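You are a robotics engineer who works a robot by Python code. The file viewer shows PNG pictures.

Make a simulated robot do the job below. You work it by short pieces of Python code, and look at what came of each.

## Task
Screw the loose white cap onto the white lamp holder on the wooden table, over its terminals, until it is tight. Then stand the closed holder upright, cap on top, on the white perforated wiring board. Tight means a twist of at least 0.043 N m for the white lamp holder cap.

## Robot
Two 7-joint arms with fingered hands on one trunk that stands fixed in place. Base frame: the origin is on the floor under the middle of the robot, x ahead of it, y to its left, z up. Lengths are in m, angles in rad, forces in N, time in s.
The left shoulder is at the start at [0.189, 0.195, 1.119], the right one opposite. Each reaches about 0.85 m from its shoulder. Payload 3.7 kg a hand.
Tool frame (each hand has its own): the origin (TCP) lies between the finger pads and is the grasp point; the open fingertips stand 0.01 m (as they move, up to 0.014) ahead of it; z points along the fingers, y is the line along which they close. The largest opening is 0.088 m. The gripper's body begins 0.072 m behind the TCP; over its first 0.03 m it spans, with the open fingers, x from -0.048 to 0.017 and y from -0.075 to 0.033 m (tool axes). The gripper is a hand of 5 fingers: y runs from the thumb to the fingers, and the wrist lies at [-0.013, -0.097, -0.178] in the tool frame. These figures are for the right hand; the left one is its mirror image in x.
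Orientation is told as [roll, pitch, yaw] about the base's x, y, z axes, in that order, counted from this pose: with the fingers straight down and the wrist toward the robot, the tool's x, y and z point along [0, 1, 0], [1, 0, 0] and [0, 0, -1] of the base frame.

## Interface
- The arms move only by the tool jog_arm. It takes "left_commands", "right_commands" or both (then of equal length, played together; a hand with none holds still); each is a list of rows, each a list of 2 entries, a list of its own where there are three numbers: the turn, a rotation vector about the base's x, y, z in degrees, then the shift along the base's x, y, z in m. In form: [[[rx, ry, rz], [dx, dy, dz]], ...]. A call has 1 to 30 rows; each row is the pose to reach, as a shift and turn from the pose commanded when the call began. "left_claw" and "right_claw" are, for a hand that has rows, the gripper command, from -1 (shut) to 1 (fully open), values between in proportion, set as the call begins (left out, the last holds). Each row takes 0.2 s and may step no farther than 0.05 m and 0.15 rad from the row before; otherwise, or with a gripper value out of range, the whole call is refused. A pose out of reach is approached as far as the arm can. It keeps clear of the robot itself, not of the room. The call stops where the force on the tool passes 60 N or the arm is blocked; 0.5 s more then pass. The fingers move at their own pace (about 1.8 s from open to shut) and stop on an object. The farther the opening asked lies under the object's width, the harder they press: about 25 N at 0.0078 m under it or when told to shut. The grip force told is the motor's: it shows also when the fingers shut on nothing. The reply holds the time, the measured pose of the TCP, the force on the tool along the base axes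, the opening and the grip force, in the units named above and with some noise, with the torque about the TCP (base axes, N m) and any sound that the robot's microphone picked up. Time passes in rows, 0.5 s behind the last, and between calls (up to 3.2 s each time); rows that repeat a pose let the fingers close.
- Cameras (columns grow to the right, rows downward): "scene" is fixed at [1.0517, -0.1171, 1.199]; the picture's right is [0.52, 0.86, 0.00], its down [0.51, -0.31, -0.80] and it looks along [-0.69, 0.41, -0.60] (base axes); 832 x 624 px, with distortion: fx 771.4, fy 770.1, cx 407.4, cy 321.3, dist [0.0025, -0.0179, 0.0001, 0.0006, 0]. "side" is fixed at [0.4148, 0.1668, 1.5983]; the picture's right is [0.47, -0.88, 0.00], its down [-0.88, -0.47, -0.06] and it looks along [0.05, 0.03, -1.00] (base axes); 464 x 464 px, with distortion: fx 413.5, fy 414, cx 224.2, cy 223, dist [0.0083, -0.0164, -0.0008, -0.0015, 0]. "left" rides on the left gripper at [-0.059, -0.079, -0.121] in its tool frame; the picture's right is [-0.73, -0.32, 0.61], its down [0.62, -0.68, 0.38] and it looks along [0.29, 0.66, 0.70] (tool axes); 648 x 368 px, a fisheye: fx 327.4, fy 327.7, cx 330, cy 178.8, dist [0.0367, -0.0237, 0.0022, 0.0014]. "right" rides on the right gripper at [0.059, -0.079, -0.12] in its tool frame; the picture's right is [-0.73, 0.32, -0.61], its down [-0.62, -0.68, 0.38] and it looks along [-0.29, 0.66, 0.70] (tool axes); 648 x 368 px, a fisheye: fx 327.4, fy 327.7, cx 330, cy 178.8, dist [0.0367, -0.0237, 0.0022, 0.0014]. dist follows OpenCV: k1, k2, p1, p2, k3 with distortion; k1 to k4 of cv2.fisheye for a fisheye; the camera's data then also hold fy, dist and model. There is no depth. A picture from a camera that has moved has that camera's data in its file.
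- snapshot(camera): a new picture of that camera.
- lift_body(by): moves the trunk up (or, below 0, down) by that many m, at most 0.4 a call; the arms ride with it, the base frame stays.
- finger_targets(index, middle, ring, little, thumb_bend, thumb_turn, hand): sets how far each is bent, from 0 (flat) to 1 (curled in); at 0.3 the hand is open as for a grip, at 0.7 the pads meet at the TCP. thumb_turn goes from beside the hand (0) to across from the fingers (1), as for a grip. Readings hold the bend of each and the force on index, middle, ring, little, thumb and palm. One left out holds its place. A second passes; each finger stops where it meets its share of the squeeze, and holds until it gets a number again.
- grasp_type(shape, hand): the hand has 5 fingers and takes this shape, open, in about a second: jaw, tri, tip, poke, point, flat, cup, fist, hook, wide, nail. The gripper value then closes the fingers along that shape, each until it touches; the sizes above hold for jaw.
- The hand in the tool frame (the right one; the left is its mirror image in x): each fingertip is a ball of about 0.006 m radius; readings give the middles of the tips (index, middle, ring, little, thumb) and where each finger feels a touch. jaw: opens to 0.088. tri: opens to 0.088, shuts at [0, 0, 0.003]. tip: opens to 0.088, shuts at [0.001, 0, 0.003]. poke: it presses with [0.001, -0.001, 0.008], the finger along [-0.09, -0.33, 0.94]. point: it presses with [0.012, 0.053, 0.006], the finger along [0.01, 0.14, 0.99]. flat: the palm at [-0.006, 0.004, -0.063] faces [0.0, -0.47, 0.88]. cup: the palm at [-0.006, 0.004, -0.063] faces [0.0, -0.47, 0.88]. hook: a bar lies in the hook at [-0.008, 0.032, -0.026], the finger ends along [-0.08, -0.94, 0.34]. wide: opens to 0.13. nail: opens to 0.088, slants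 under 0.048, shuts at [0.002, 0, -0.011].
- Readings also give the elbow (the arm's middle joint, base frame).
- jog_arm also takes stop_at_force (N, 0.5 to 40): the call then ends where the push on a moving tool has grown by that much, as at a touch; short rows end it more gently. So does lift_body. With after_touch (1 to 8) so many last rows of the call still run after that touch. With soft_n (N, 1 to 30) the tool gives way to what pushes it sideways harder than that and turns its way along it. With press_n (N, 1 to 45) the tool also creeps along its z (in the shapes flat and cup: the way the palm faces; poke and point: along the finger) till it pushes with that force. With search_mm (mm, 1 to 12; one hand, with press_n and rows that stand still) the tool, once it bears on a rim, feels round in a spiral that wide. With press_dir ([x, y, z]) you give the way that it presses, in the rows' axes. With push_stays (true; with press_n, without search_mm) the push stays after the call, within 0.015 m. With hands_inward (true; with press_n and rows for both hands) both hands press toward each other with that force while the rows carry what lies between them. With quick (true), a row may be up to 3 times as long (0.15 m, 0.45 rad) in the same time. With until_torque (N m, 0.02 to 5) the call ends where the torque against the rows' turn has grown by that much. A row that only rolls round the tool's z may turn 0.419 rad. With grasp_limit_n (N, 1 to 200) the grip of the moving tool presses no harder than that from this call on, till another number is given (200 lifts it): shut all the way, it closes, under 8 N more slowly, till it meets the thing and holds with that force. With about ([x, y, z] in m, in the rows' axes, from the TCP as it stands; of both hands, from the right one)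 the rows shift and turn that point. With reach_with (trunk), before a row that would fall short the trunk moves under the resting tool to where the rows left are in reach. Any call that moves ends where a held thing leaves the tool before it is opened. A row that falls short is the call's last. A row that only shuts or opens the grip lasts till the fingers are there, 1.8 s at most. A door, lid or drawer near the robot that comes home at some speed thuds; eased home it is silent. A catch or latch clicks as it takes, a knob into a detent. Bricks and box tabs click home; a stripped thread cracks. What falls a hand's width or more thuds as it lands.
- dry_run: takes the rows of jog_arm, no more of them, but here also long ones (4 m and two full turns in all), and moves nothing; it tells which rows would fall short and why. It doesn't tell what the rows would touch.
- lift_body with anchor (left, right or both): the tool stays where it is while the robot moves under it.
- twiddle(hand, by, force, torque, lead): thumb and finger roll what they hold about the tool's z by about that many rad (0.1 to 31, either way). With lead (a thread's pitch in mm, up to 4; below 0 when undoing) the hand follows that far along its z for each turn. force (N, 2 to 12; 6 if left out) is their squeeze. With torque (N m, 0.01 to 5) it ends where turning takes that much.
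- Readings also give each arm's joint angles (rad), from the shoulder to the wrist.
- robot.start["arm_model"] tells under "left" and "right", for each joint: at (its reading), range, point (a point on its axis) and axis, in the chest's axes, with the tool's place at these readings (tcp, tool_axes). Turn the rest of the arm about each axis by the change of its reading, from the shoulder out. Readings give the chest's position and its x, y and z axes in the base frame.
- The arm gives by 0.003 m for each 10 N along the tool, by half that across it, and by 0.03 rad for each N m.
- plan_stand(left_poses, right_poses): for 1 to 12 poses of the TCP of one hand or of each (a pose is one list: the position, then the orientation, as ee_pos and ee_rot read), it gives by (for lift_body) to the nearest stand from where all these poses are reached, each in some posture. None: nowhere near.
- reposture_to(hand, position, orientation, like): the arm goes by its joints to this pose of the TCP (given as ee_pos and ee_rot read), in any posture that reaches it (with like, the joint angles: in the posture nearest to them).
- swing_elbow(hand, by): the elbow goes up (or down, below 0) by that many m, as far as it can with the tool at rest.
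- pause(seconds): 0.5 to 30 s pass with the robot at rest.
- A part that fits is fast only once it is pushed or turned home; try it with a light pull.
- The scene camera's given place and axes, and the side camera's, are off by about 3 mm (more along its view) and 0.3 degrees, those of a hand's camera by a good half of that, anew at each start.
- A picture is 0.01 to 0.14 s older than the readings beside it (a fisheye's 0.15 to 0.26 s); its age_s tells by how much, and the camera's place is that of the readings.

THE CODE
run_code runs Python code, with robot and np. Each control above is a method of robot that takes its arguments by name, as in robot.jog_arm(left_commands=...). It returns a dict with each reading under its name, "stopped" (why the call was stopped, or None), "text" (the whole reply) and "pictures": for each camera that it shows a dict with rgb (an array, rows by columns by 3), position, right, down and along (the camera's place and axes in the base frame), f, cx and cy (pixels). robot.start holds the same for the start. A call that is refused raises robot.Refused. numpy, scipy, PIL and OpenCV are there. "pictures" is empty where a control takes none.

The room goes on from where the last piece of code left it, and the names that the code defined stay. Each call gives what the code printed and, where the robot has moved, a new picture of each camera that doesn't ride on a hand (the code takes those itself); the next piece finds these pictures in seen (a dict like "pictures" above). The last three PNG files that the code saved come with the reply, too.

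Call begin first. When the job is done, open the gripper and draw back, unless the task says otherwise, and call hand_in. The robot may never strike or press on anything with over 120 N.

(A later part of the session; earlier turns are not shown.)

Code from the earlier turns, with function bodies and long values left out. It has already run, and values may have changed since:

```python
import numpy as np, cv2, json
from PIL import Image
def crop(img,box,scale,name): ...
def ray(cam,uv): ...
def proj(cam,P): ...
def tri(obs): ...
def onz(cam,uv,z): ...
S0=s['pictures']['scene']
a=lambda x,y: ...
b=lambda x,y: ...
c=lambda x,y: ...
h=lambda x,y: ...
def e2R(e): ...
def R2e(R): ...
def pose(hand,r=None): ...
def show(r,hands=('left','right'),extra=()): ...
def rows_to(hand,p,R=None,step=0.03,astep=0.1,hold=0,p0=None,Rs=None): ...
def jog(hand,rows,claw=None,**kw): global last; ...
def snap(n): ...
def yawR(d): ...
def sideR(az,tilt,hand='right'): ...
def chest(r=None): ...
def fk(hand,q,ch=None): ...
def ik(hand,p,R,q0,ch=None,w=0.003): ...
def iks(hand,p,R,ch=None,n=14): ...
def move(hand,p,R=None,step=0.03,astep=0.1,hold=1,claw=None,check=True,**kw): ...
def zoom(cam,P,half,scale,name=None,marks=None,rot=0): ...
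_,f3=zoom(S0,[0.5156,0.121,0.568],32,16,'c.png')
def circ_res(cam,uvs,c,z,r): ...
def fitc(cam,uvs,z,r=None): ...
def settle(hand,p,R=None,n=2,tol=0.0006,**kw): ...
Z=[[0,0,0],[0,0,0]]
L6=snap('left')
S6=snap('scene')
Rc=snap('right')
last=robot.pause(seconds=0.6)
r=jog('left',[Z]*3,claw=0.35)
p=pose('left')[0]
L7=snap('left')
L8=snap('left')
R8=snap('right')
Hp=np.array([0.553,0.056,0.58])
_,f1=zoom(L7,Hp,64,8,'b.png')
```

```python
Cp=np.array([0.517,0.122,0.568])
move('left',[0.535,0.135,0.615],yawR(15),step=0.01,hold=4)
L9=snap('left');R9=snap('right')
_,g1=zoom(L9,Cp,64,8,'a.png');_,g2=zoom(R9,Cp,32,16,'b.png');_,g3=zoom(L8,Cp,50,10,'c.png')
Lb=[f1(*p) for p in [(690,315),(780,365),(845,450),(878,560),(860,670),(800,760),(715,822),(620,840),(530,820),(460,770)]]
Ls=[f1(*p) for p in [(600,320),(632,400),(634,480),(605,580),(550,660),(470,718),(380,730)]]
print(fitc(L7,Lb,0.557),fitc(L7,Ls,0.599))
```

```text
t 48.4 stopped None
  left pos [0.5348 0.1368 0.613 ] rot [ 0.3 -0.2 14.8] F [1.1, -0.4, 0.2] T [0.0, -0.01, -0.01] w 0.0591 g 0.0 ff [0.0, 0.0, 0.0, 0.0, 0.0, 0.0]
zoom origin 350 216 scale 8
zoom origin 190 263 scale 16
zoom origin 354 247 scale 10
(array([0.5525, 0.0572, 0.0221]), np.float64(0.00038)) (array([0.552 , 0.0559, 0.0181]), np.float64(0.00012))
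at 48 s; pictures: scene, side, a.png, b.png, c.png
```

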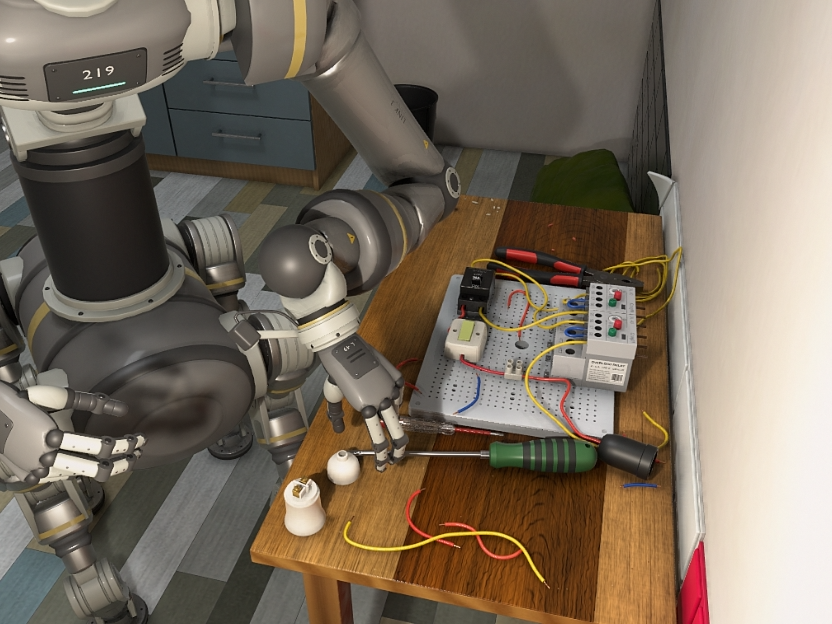

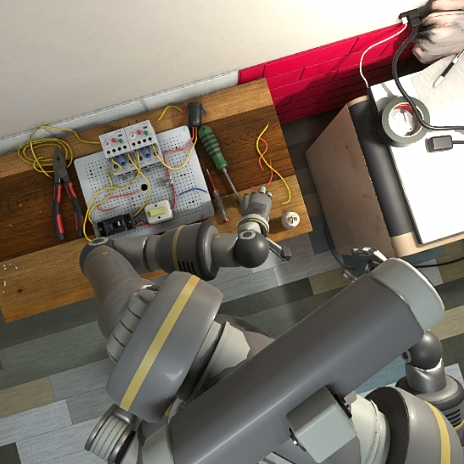

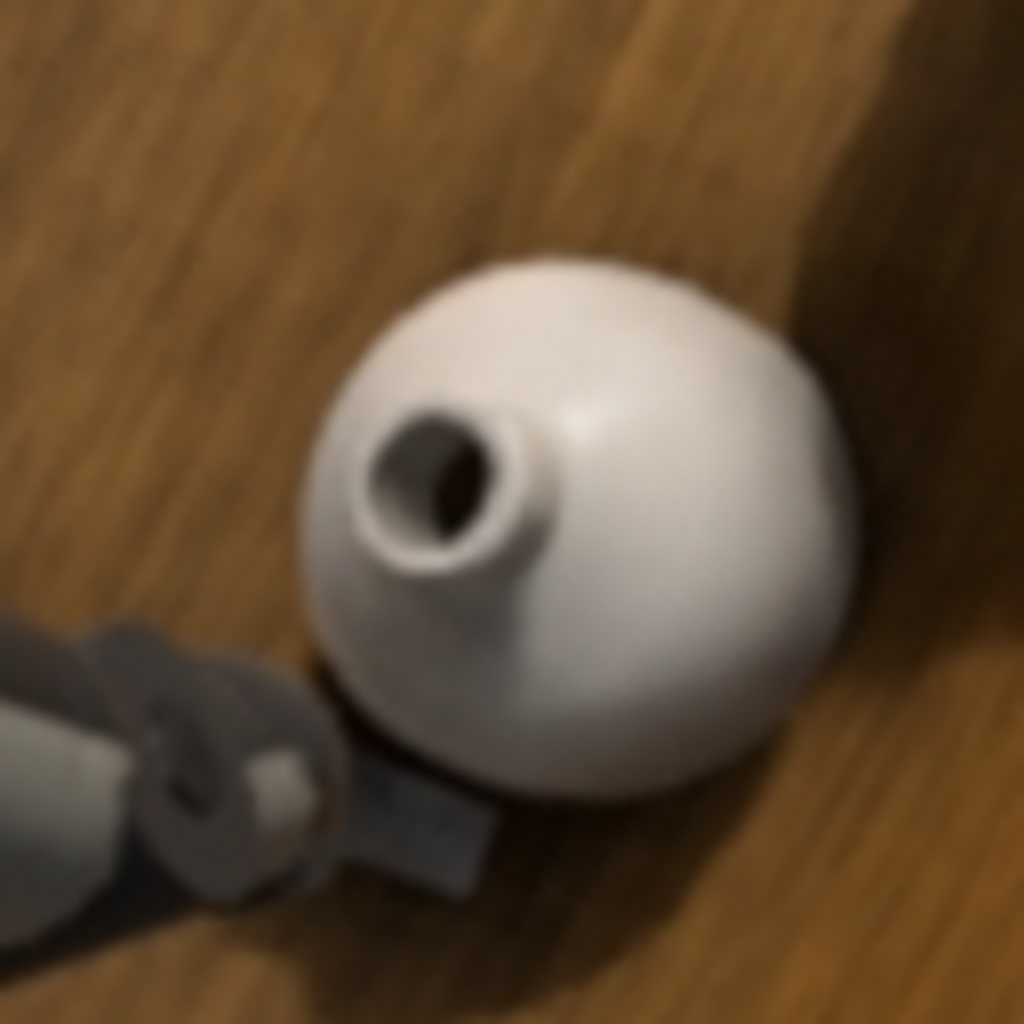

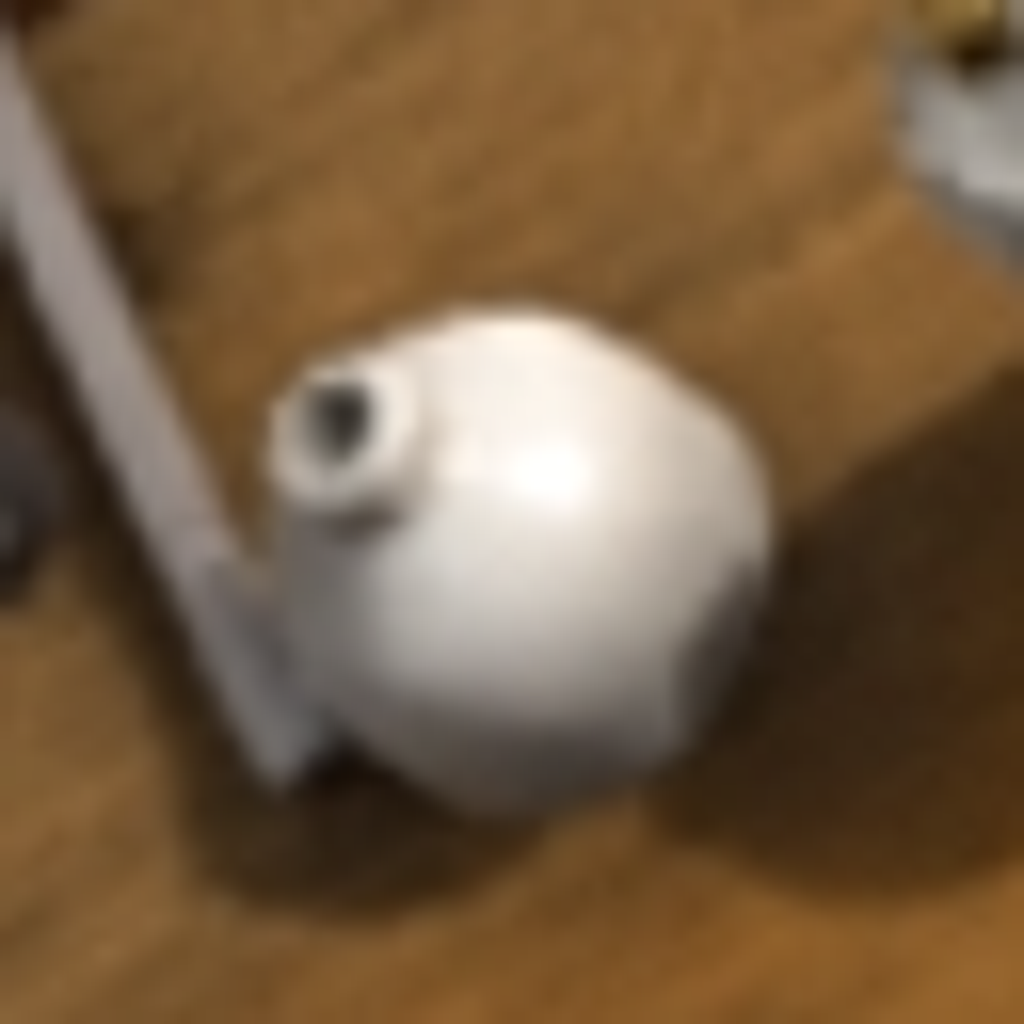

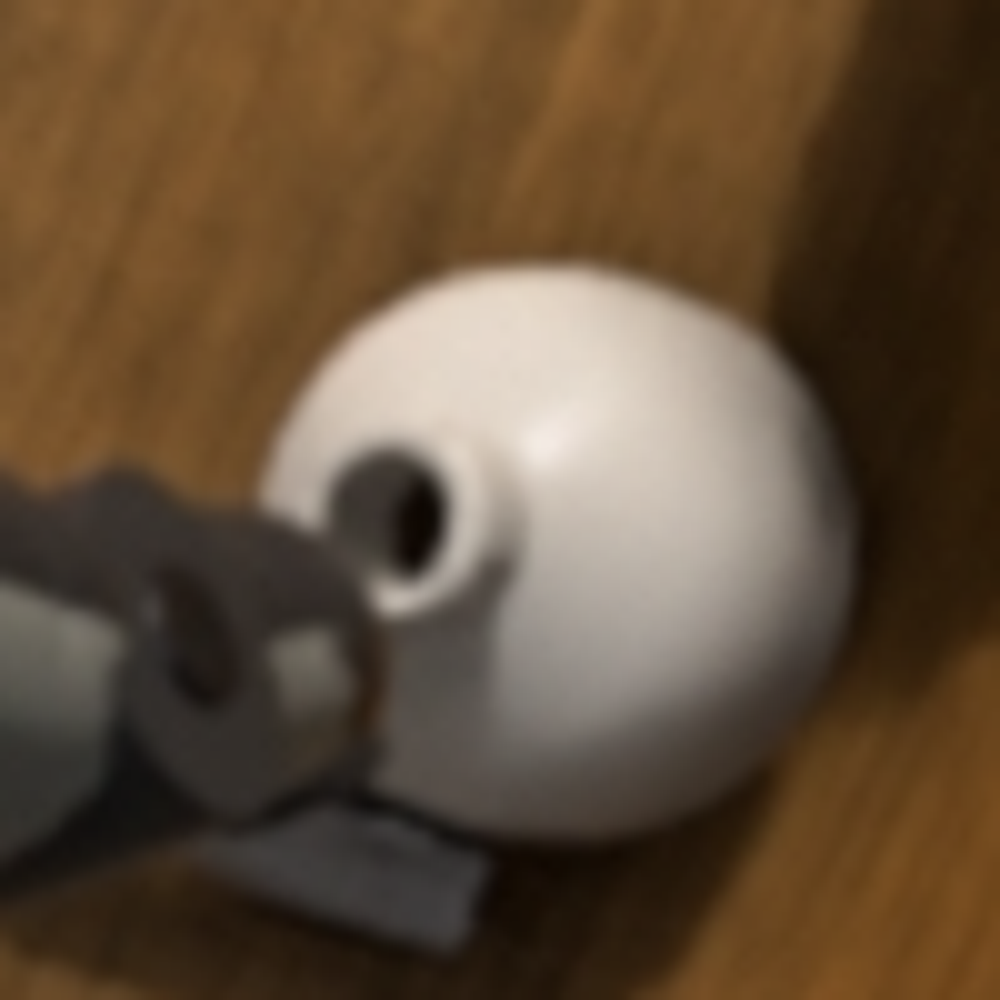

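```python
print('nipple L8,L9',tri([(L9,g1(432,477)),(L8,g3(388,510))]))
print('nipple L9,R9',tri([(L9,g1(432,477)),(R9,g2(340,420))]))
print('nipple L9,S',tri([(L9,g1(432,477)),(S0,f3(532,367))]))
cb=[g1(*p) for p in [(790,352),(835,420),(860,510),(848,610),(800,700),(730,765),(640,798)]]
for z in (0.553,0.555,0.557): print(z,fitc(L9,cb,z),fitc(L9,cb,z,0.018),onz(L9,g1(432,477),z+0.029))
for p in [(495,812),(465,898),(350,750),(345,855)]: print(onz(L9,g1(*p),0.557))
for p in [(285,780),(215,560),(10,140)]: print(onz(R9,g2(*p),0.559))
```

```text
nipple L8,L9 (array([0.4955, 0.0905, 0.6561]), [0.00012888420774570365, 0.00012888420774556075])
nipple L9,R9 (array([0.5139, 0.1169, 0.5932]), [0.00011786834689059053, 0.00011786834689064951])
nipple L9,S (array([0.517 , 0.1216, 0.5832]), [0.00039558638478725037, 0.00039558638478726516])
0.553 (array([0.5165, 0.1212, 0.0187]), np.float64(6e-05)) (array([0.516 , 0.1205]), np.float64(0.0002)) [0.5174 0.1216 0.582 ]
0.555 (array([0.516 , 0.1205, 0.0185]), np.float64(6e-05)) (array([0.5157, 0.12  ]), np.float64(0.00015)) [0.5168 0.1208 0.584 ]
0.557 (array([0.5156, 0.1198, 0.0183]), np.float64(6e-05)) (array([0.5153, 0.1195]), np.float64(0.0001)) [0.5162 0.12   0.586 ]
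[0.4994 0.133  0.557 ]
[0.494  0.1366 0.557 ]
[0.5069 0.1432 0.557 ]
[0.4994 0.1452 0.557 ]
[0.494  0.1419 0.559 ]
[0.509  0.1593 0.559 ]
[0.539  0.2059 0.559 ]
at 48 s; pictures: none, as the robot has not moved
```

```python
C=np.array([0.5165,0.121])
move('left',[C[0],C[1],0.60],yawR(20),step=0.008,hold=3,claw=0.2)
move('left',[C[0],C[1],0.574],yawR(20),step=0.005,hold=3,stop_at_force=3)
p=pose('left')[0];d=C-p[:2];print(d)
r=jog('left',[[[0,0,0],[d[0]*0.6,d[1]*0.6,-0.001*i]] for i in range(1,19)],stop_at_force=2.5);show(r,('left',),extra=('fingertips','touch'))
last=robot.pause(seconds=0.6);show(last,('left',),extra=('fingertips','mean force','touch'))
L10=snap('left');R10=snap('right')
zoom(L10,Cp,100,5,'a.png');zoom(R10,Cp,64,8,'b.png');
```

```text
t 49.9 stopped None
  left pos [0.5159 0.1194 0.6013] rot [-0.2  0.1 20. ] F [0.3, 0.7, 0.6] T [-0.01, 0.02, -0.01] w 0.0527 g 0.0 ff [0.1, 0.0, 0.0, 0.0, 0.0, 0.0]
t 51.9 stopped None
  left pos [0.5159 0.1203 0.5741] rot [-0.2  0.1 20. ] F [0.1, -0.5, 0.1] T [0.03, -0.02, -0.04] w 0.0527 g 0.0 ff [0.0, 0.0, 0.0, 0.0, 0.0, 0.1]
[0.0006 0.0007]
t 53.8 stopped stopped in row 7 (left hand): the force on the tool changed by as much as was asked; the commanded pose now lies on the row's line, as far along as the tool got
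  left pos [0.5181 0.1208 0.5702] rot [-0.2 -0.1 20. ] F [-0.6, 0.0, 1.0] T [0.01, -0.01, 0.03] w 0.0527 g 0.1 ff [0.0, 0.7, 0.0, 0.0, 0.0, 0.0]
     fingertips [[-0.0072, 0.0323, 0.004], [0.0075, 0.0316, 0.0025], [0.0209, -0.0056, -0.0459], [0.0307, -0.0067, -0.0519], [-0.0003, -0.0331, 0.0023]]
     touch [None, [0.0103, 0.0322, 0.01], None, None, None]
t 54.4 stopped None
  left pos [0.5182 0.1207 0.5702] rot [-0.2 -0.1 20. ] F [0.0, -0.3, 0.4] T [-0.01, -0.01, -0.03] w 0.0527 g 0.1 ff [0.1, 0.4, 0.0, 0.0, 0.0, 0.0]
     fingertips [[-0.0072, 0.0323, 0.004], [0.0075, 0.0316, 0.0025], [0.0209, -0.0056, -0.0459], [0.0307, -0.0067, -0.0519], [-0.0003, -0.0331, 0.0023]]
     mean force [-0.14, 0.15, 0.27]
     touch [None, [0.0099, 0.0319, 0.0098], None, None, None]
zoom origin 240 144 scale 5
zoom origin 158 231 scale 8
at 54 s; pictures: scene, side, a.png, b.png
```

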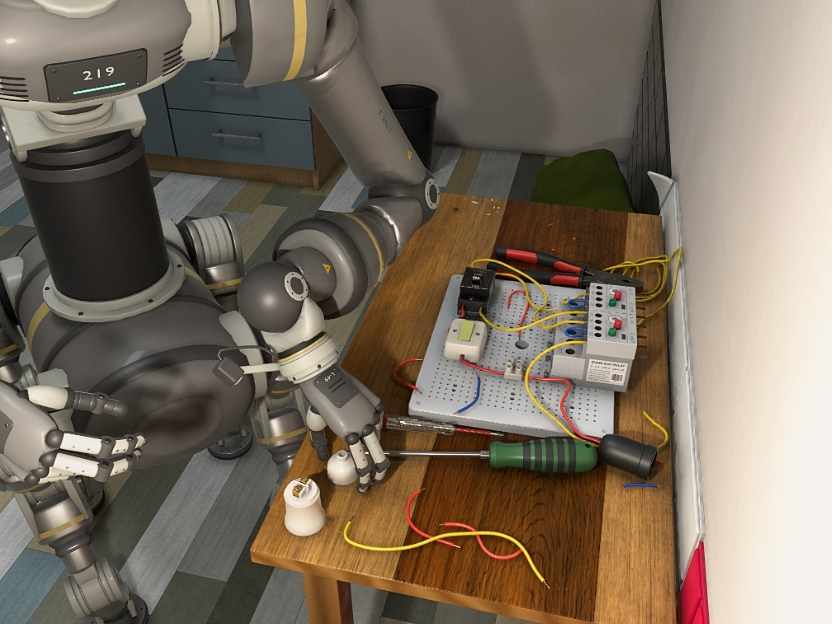

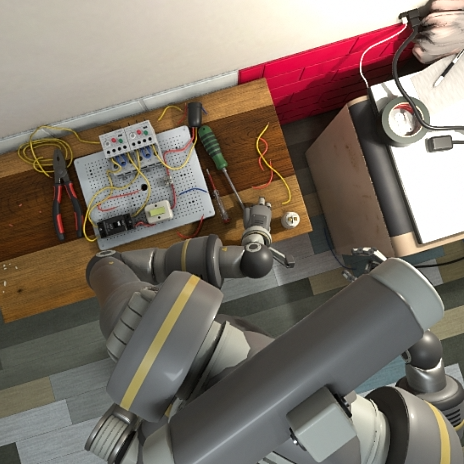

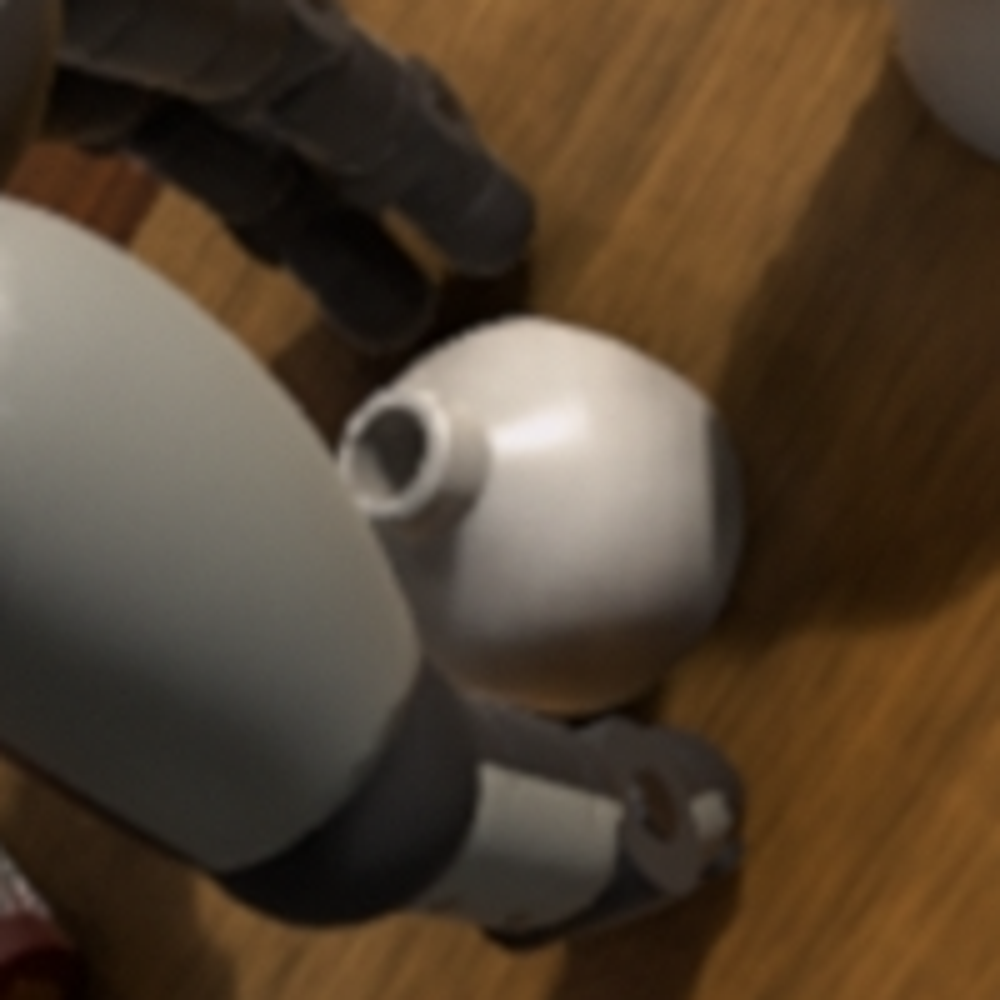

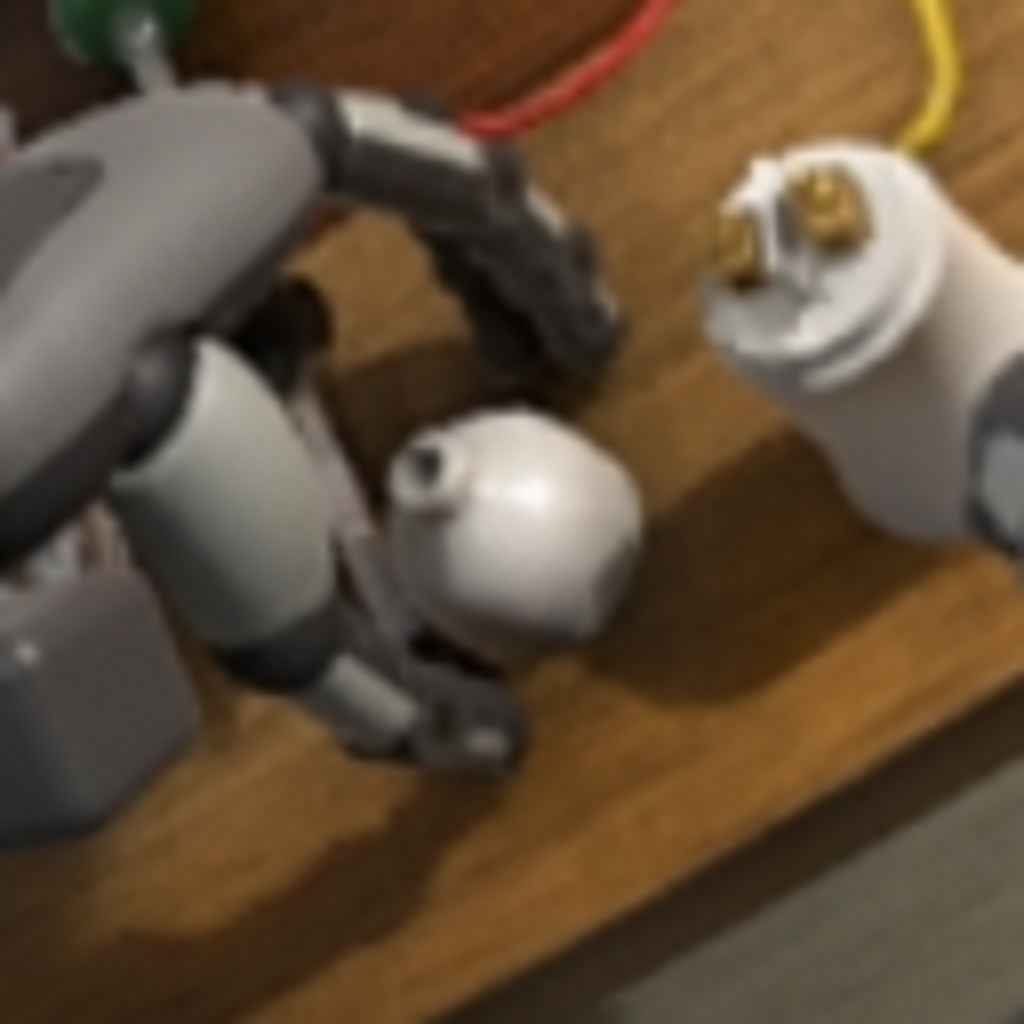

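```python
n10=(240+392/5-.5,144+452/5-.5); nr=(158+425/8-.5,231+465/8-.5)
print(tri([(L10,n10),(L9,g1(432,477))]),tri([(L10,n10),(R10,nr)]),tri([(L10,n10),(S0,f3(532,367))]))
cb10=[(240+x/5-.5,144+y/5-.5) for x,y in [(700,400),(732,445),(745,510),(735,580),(700,650),(650,695),(590,712)]]
for z in (0.556,0.558,0.560): print(z,fitc(L10,cb10,z),fitc(L9,cb,z),onz(L10,n10,z+0.029),onz(L9,g1(432,477),z+0.029))
ft=np.array(last['left_fingertips']);p,R=pose('left');ftw=p+ft@R.T;print(ftw)
zoom(L10,Cp,100,5,'a.png',marks=ftw);zoom(R10,Cp,64,8,'b.png',marks=ftw);S10=snap('scene');zoom(S10,Cp,64,8,'c.png',marks=ftw);
```

```text
(array([0.5151, 0.1182, 0.5901]), [0.0001457768669683109, 0.00014577686696835363]) (array([0.513 , 0.1144, 0.5953]), [0.0004591741549549058, 0.0004591741549551247]) (array([0.5179, 0.1218, 0.5847]), [0.00041805473349248637, 0.000418054733492342])
0.556 (array([0.5159, 0.1203, 0.018 ]), np.float64(0.00013)) (array([0.5158, 0.1202, 0.0184]), np.float64(6e-05)) [0.5178 0.1221 0.585 ] [0.5165 0.1204 0.585 ]
0.558 (array([0.5152, 0.1191, 0.0177]), np.float64(0.00013)) (array([0.5153, 0.1195, 0.0182]), np.float64(6e-05)) [0.5168 0.1205 0.587 ] [0.5159 0.1195 0.587 ]
0.56 (array([0.5144, 0.1179, 0.0175]), np.float64(0.00013)) (array([0.5148, 0.1188, 0.018 ]), np.float64(5e-05)) [0.5158 0.1189 0.589 ] [0.5153 0.1187 0.589 ]
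[[0.551  0.125  0.5663]
 [0.5453 0.1385 0.5677]
 [0.5057 0.1385 0.616 ]
 [0.5013 0.1474 0.622 ]
 [0.4872 0.1091 0.5679]]
zoom origin 240 144 scale 5
zoom origin 158 231 scale 8
zoom origin 278 399 scale 8
at 54 s; pictures: a.png, b.png, c.png
```

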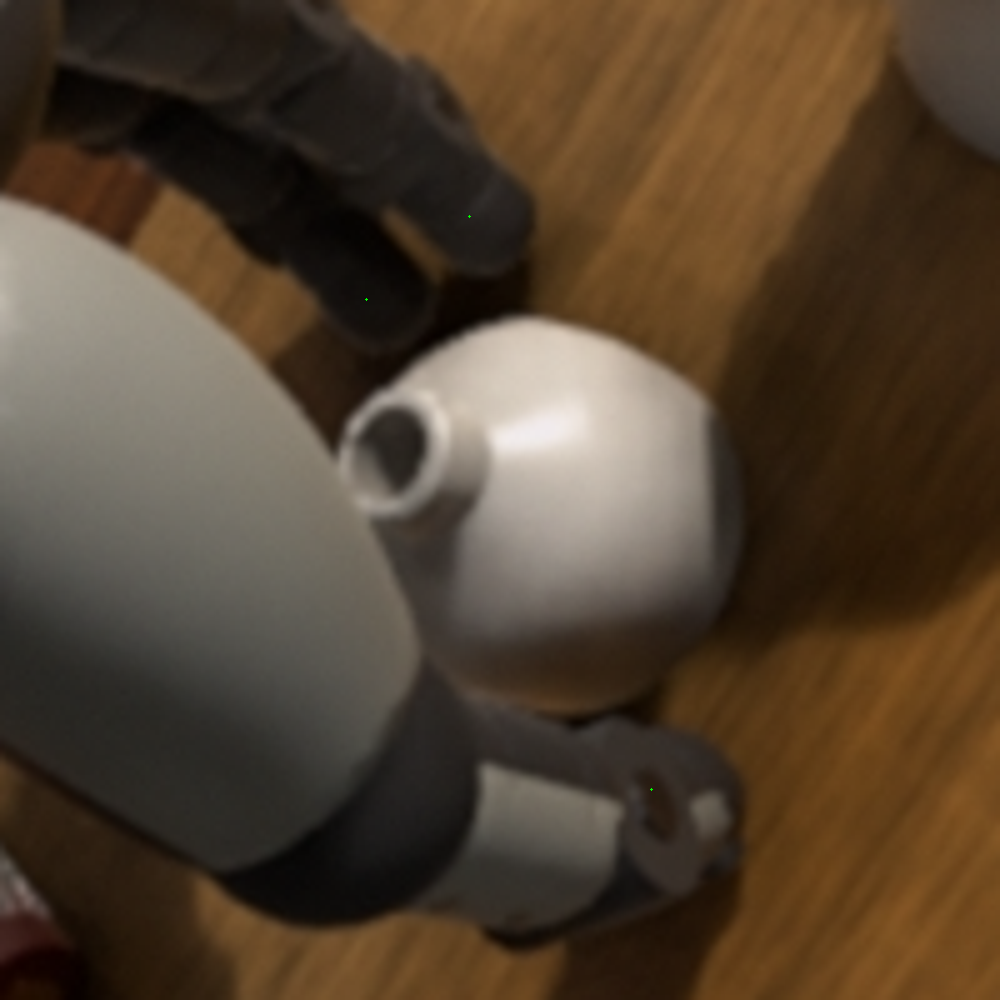

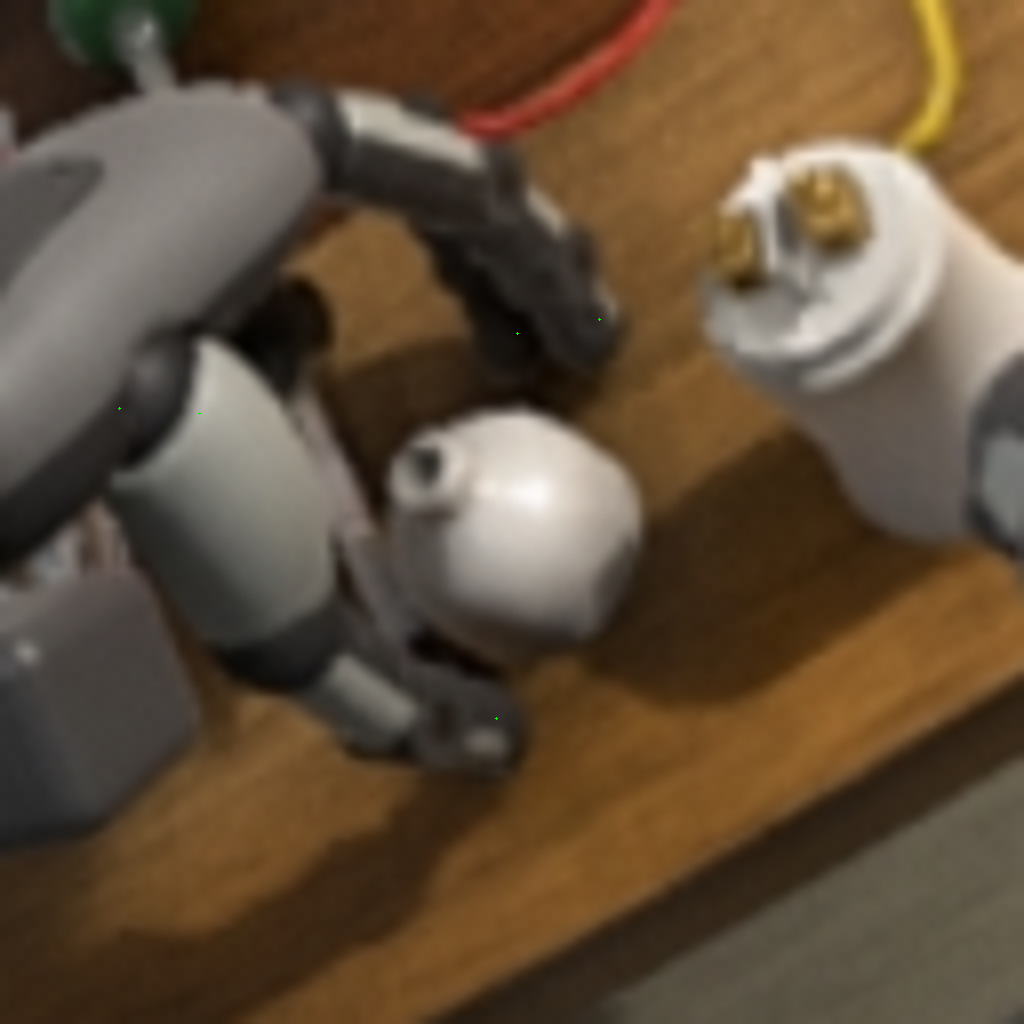

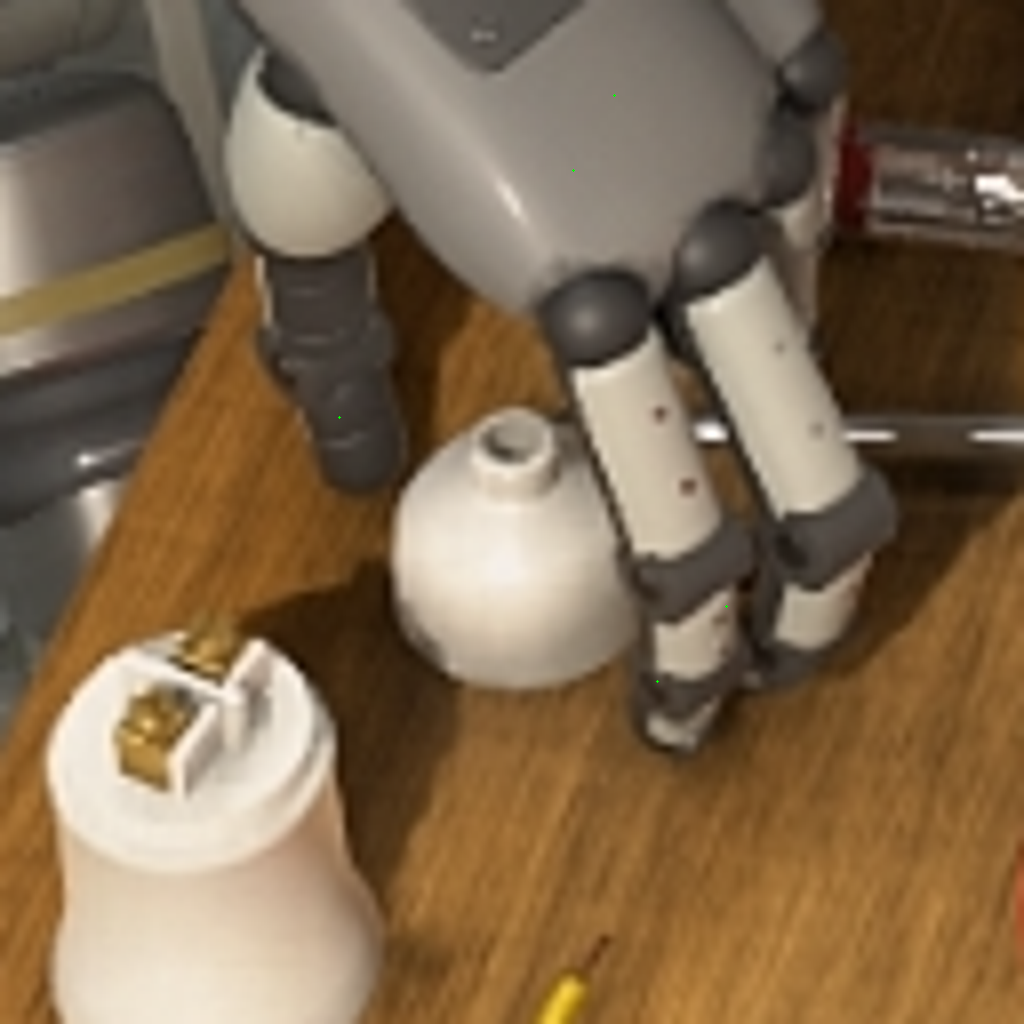

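```python
r=jog('left',[[[0,0,0],[-0.002,-0.0018,0.0012]]]*4);show(r,('left',))
p=pose('left')[0];d=np.array([0.5152,0.1186,0.5712])-p;print(d)
if np.linalg.norm(d)>0.0012: r=jog('left',[[[0,0,0],list(d*0.7)]]*4);show(r,('left',))
r=jog('left',[Z]*4,claw=-1,grasp_limit_n=6);show(r,('left',),extra=('fingertips','touch','mean force'))
L11=snap('left');R11=snap('right');pose11=pose('left')
_,g1=zoom(L11,pose11[0],80,6,'a.png');zoom(R11,Cp,64,8,'b.png');
```

```text
t 55.4 stopped None
  left pos [0.5156 0.1195 0.5716] rot [-0.2  0.1 20. ] F [-0.5, -0.1, 0.0] T [0.02, -0.01, -0.03] w 0.0527 g 0.1 ff [0.0, 0.0, 0.0, 0.1, 0.0, 0.1]
[-0.0004 -0.0009 -0.0004]
t 57.6 stopped None
  left pos [0.5156 0.1195 0.5716] rot [-0.2 -0.1 20. ] F [-1.1, -0.6, -0.5] T [0.0, 0.0, -0.01] w 0.0283 g 6.3 ff [3.4, 2.0, 0.0, 0.0, 5.6, 0.1]
     fingertips [[-0.0092, 0.0184, 0.0043], [0.0078, 0.0191, 0.0029], [0.0199, -0.0067, -0.0526], [0.0297, -0.007, -0.0579], [0.0, -0.022, 0.0023]]
     touch [[-0.0067, 0.0153, 0.0042], [0.0058, 0.0152, 0.0028], None, None, [-0.0006, -0.0177, 0.0025]]
     mean force [0.09, 0.33, 0.04]
zoom origin 261 160 scale 6
zoom origin 158 231 scale 8
at 58 s; pictures: scene, side, a.png, b.png
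```

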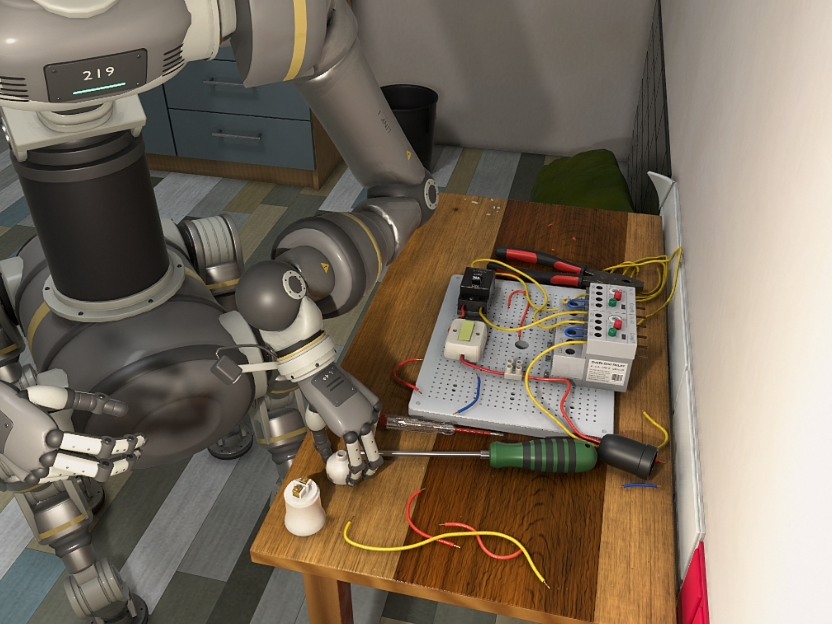

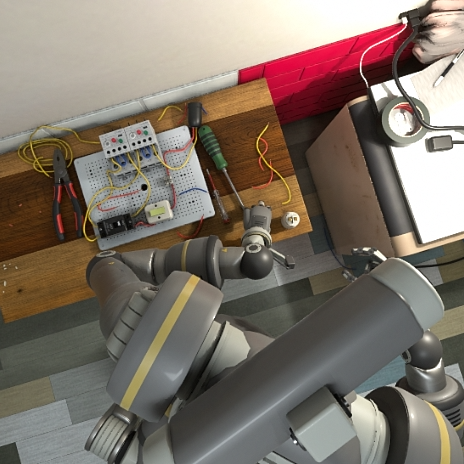

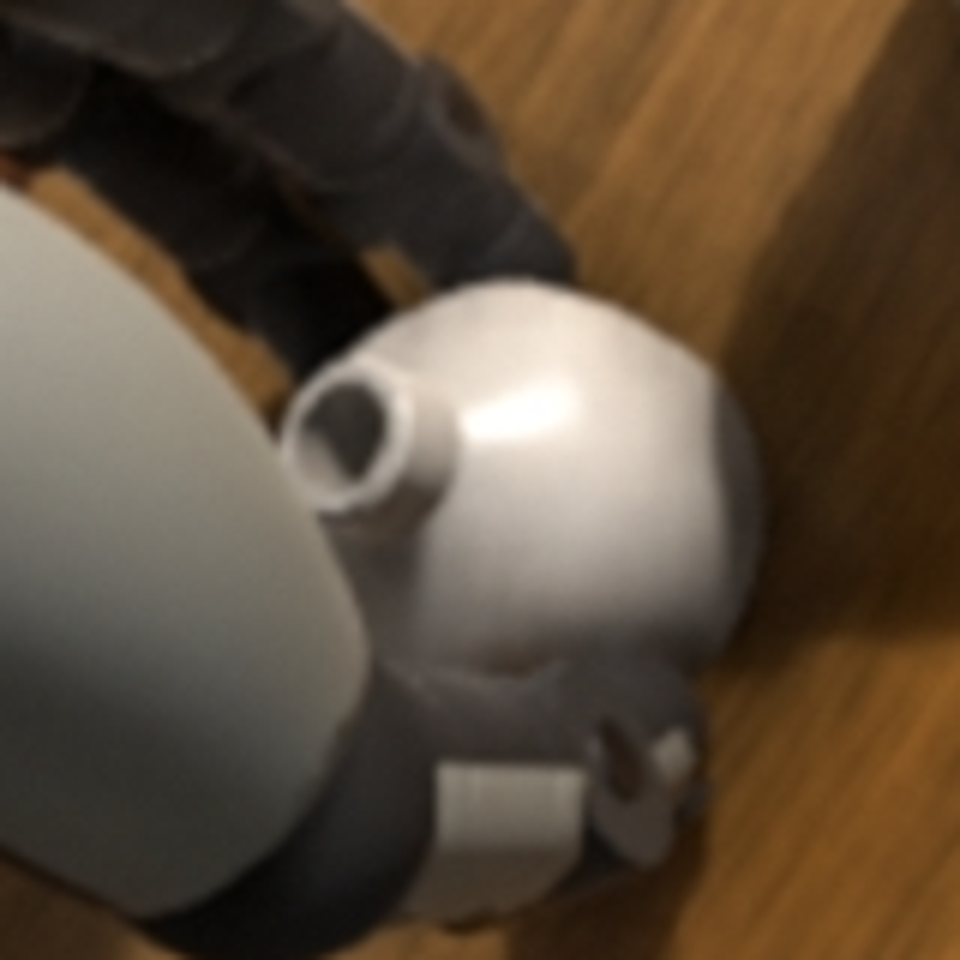

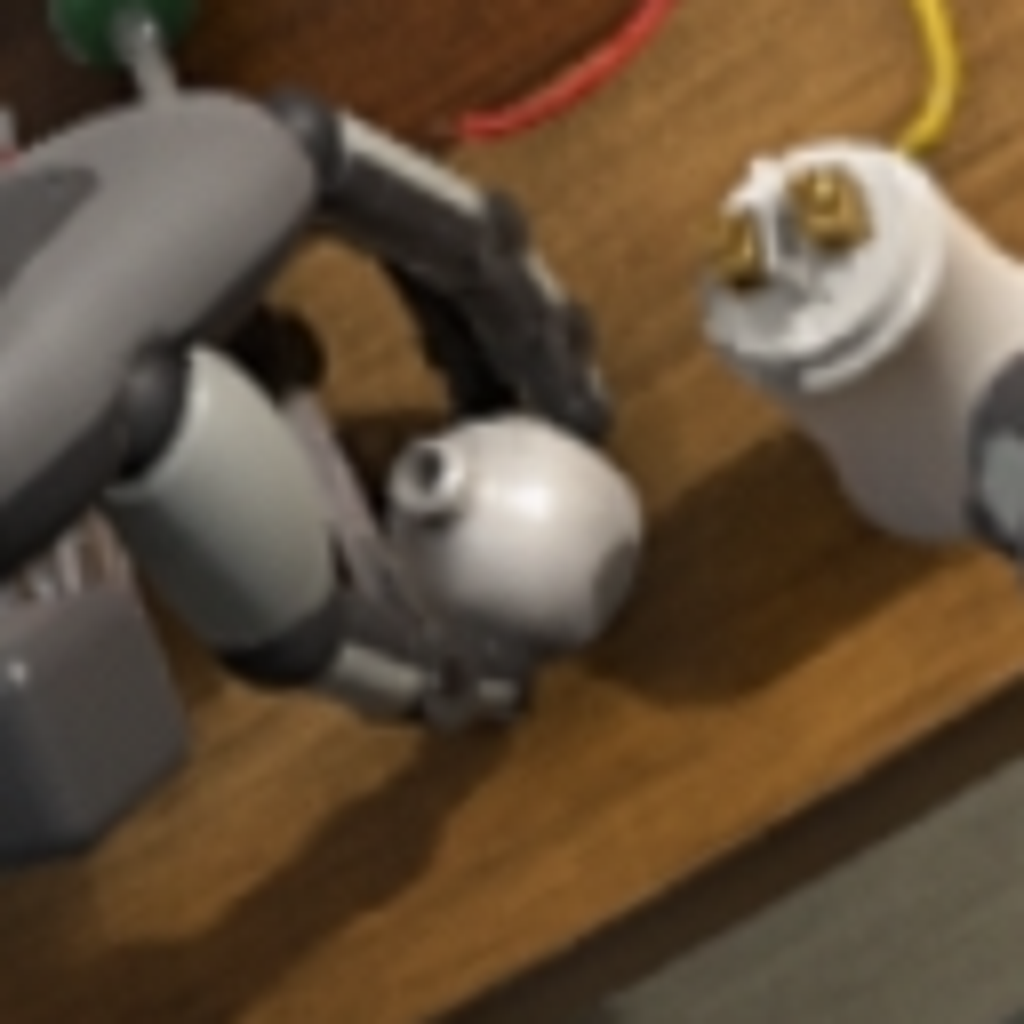

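```python
nip11=g1(340,432); rim11=[g1(*p) for p in [(715,375),(750,425),(767,490),(760,570),(730,640)]]
print(onz(L11,nip11,0.589),fitc(L11,rim11,0.560,0.0175))
p=pose('left')[0]
move('left',p+[0.002,0,0.02],None,step=0.005,hold=0)
move('left',[0.53,0.135,0.645],None,step=0.012,hold=3)
show(last,('left',),extra=('fingertips','touch'))
L12=snap('left');R12=snap('right');pose12=pose('left')
def cropc(cam,x0,y0,n,scale,name):
    Image.fromarray(cam['rgb']).crop((x0,y0,x0+n,y0+n)).resize((n*scale,n*scale),Image.BICUBIC).save(name)
    return lambda x,y:(x0+x/scale-.5,y0+y/scale-.5)
g1=cropc(L12,261,160,160,6,'a.png');_,g2=zoom(R12,pose12[0],50,10,'b.png')
```

```text
[0.5151 0.1197 0.589 ] (array([0.5137, 0.1182]), np.float64(4e-05))
t 58.9 stopped None
  left pos [0.5166 0.1192 0.5914] rot [-0.2  0.1 20. ] F [-0.4, 0.4, -0.6] T [0.0, 0.01, -0.01] w 0.027 g 6.3 ff [3.2, 2.0, 0.1, 0.1, 5.4, 0.0]
t 60.6 stopped None
  left pos [0.5311 0.1352 0.6457] rot [-0.2 -0.1 20. ] F [0.2, -0.6, -0.6] T [-0.01, 0.01, 0.0] w 0.0276 g 6.7 ff [3.6, 1.8, 0.0, 0.0, 5.5, 0.0]
t 60.6 stopped None
  left pos [0.5311 0.1352 0.6457] rot [-0.2 -0.1 20. ] F [0.2, -0.6, -0.6] T [-0.01, 0.01, 0.0] w 0.0276 g 6.7 ff [3.6, 1.8, 0.0, 0.0, 5.5, 0.0]
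     fingertips [[-0.0081, 0.0193, 0.0043], [0.0078, 0.0191, 0.0029], [0.0209, -0.0041, -0.0548], [0.0308, -0.0049, -0.0587], [-0.0001, -0.0225, 0.0022]]
     touch [[-0.0069, 0.0142, 0.0035], [0.0063, 0.0151, 0.0029], None, None, [-0.0012, -0.0175, 0.0028]]
zoom origin 127 199 scale 10
at 61 s; pictures: scene, side, a.png, b.png
```

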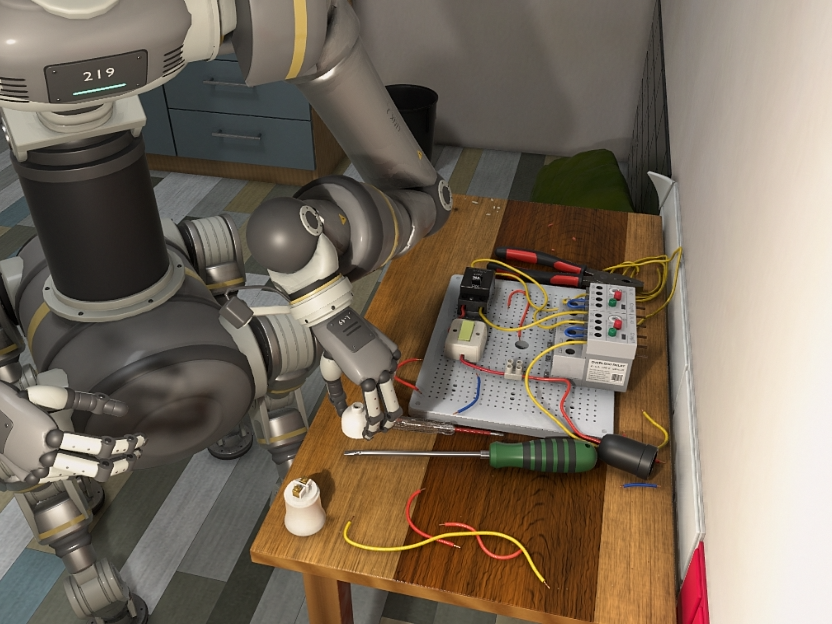

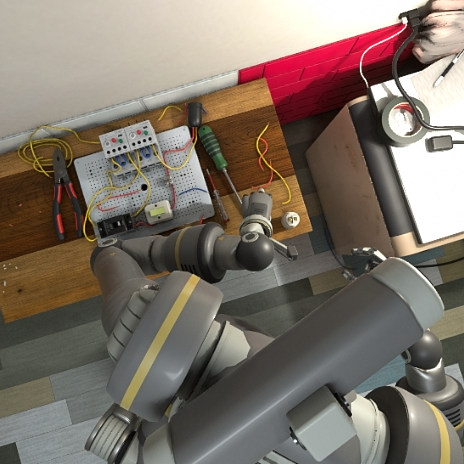

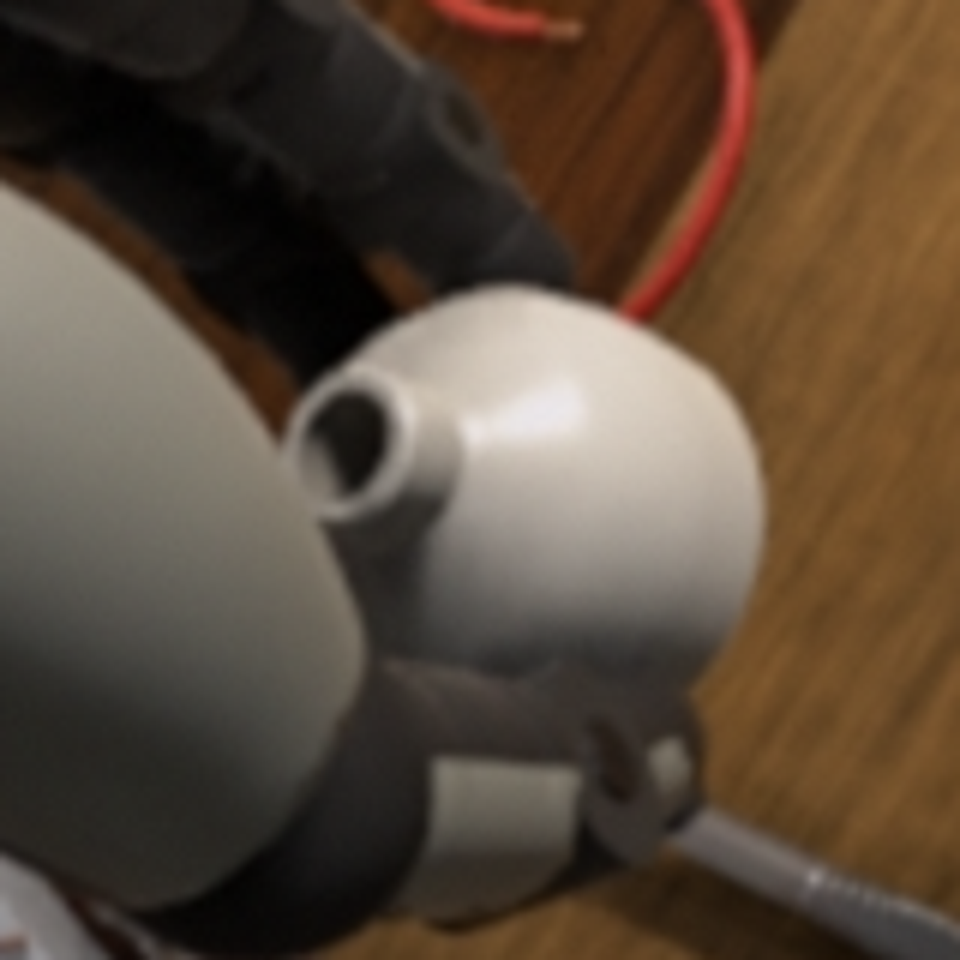

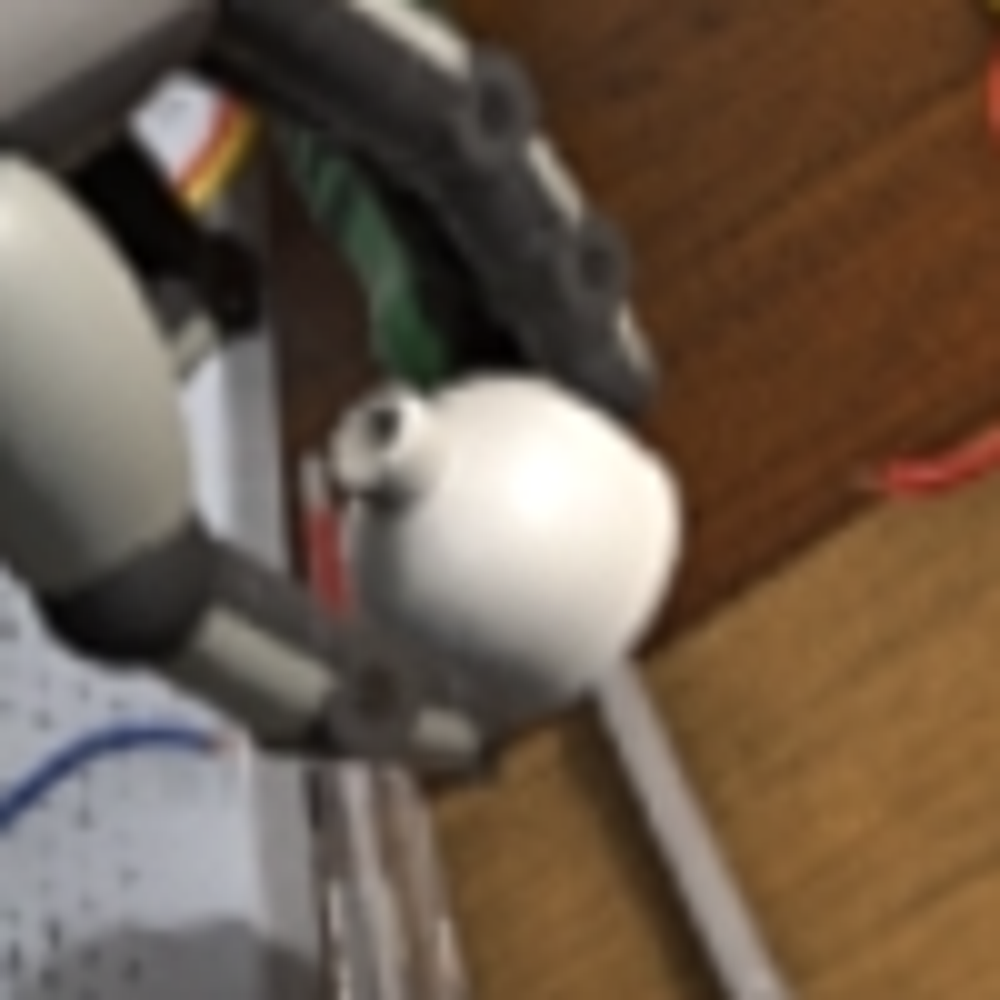

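```python
move('left',[0.565,0.14,0.645],yawR(-35),step=0.012,astep=0.08,hold=2)
show(last,('left',),extra=('joint angles','elbow'));print(last.get("left joints allow a turn about the tool's z of"))
RH=sideR(100,32);HW=np.array([0.552,0.056,0.583])
pre=HW-0.07*RH[:,2]
print(pre)
move('right',[0.55,-0.04,0.68],RH,step=0.015,hold=0,claw=0.55)
move('right',pre,RH,step=0.012,hold=4,stop_at_force=4)
show(last,('right',),extra=('joint angles','elbow','fingertips'))
R13=snap('right');S13=snap('scene')
Image.fromarray(R13['rgb']).resize((1296,736),Image.LANCZOS).save('a.png')
_,g2=zoom(R13,HW,70,7,'b.png')
```

```text
t 63.5 stopped None
  left pos [0.565  0.1411 0.6437] rot [ -0.1   0.2 -34.8] F [0.9, -1.0, -0.9] T [0.0, 0.01, 0.0] w 0.0282 g 6.6 ff [3.3, 2.4, 0.0, 0.1, 5.4, 0.1]
t 63.5 stopped None
  left pos [0.565  0.1411 0.6437] rot [ -0.1   0.2 -34.8] F [0.9, -1.0, -0.9] T [0.0, 0.01, 0.0] w 0.0282 g 6.6 ff [3.3, 2.4, 0.0, 0.1, 5.4, 0.1]
     joint angles [0.993, 0.983, -0.754, 2.367, 0.515, -1.079, 0.492]
     elbow [0.3188, 0.4618, 0.8188]
[4.363, -2.094]
[ 0.5623 -0.0025  0.6201]
t 65.0 stopped None
  right pos [ 0.5513 -0.0403  0.682 ] rot [57.6  0.1  9.9] F [-0.1, 0.1, 0.1] T [0.0, -0.03, 0.01] w 0.0674 g 0.1 ff [0.0, 0.1, 0.0, 0.0, 0.0, 0.0]
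t 68.8 stopped None
  right pos [ 0.5603 -0.0026  0.6183] rot [58.2 -0.2  9.8] F [0.1, -0.1, 1.3] T [-0.01, 0.02, 0.0] w 0.0674 g 0.1 ff [0.0, 0.0, 0.0, 0.0, 0.1, 0.0]
t 68.8 stopped None
  right pos [ 0.5603 -0.0026  0.6183] rot [58.2 -0.2  9.8] F [0.1, -0.1, 1.3] T [-0.01, 0.02, 0.0] w 0.0674 g 0.1 ff [0.0, 0.0, 0.0, 0.0, 0.1, 0.0]
     joint angles [0.728, 0.637, -0.63, 2.044, 0.944, -0.485, 0.649]
     elbow [0.2593, -0.3795, 0.7323]
     fingertips [[0.0068, 0.0401, 0.0028], [-0.007, 0.0403, 0.0029], [-0.0211, -0.0067, -0.046], [-0.0308, -0.0076, -0.052], [0.0004, -0.0411, 0.0018]]
zoom origin 185 190 scale 7
at 69 s; pictures: scene, side, a.png, b.png
```

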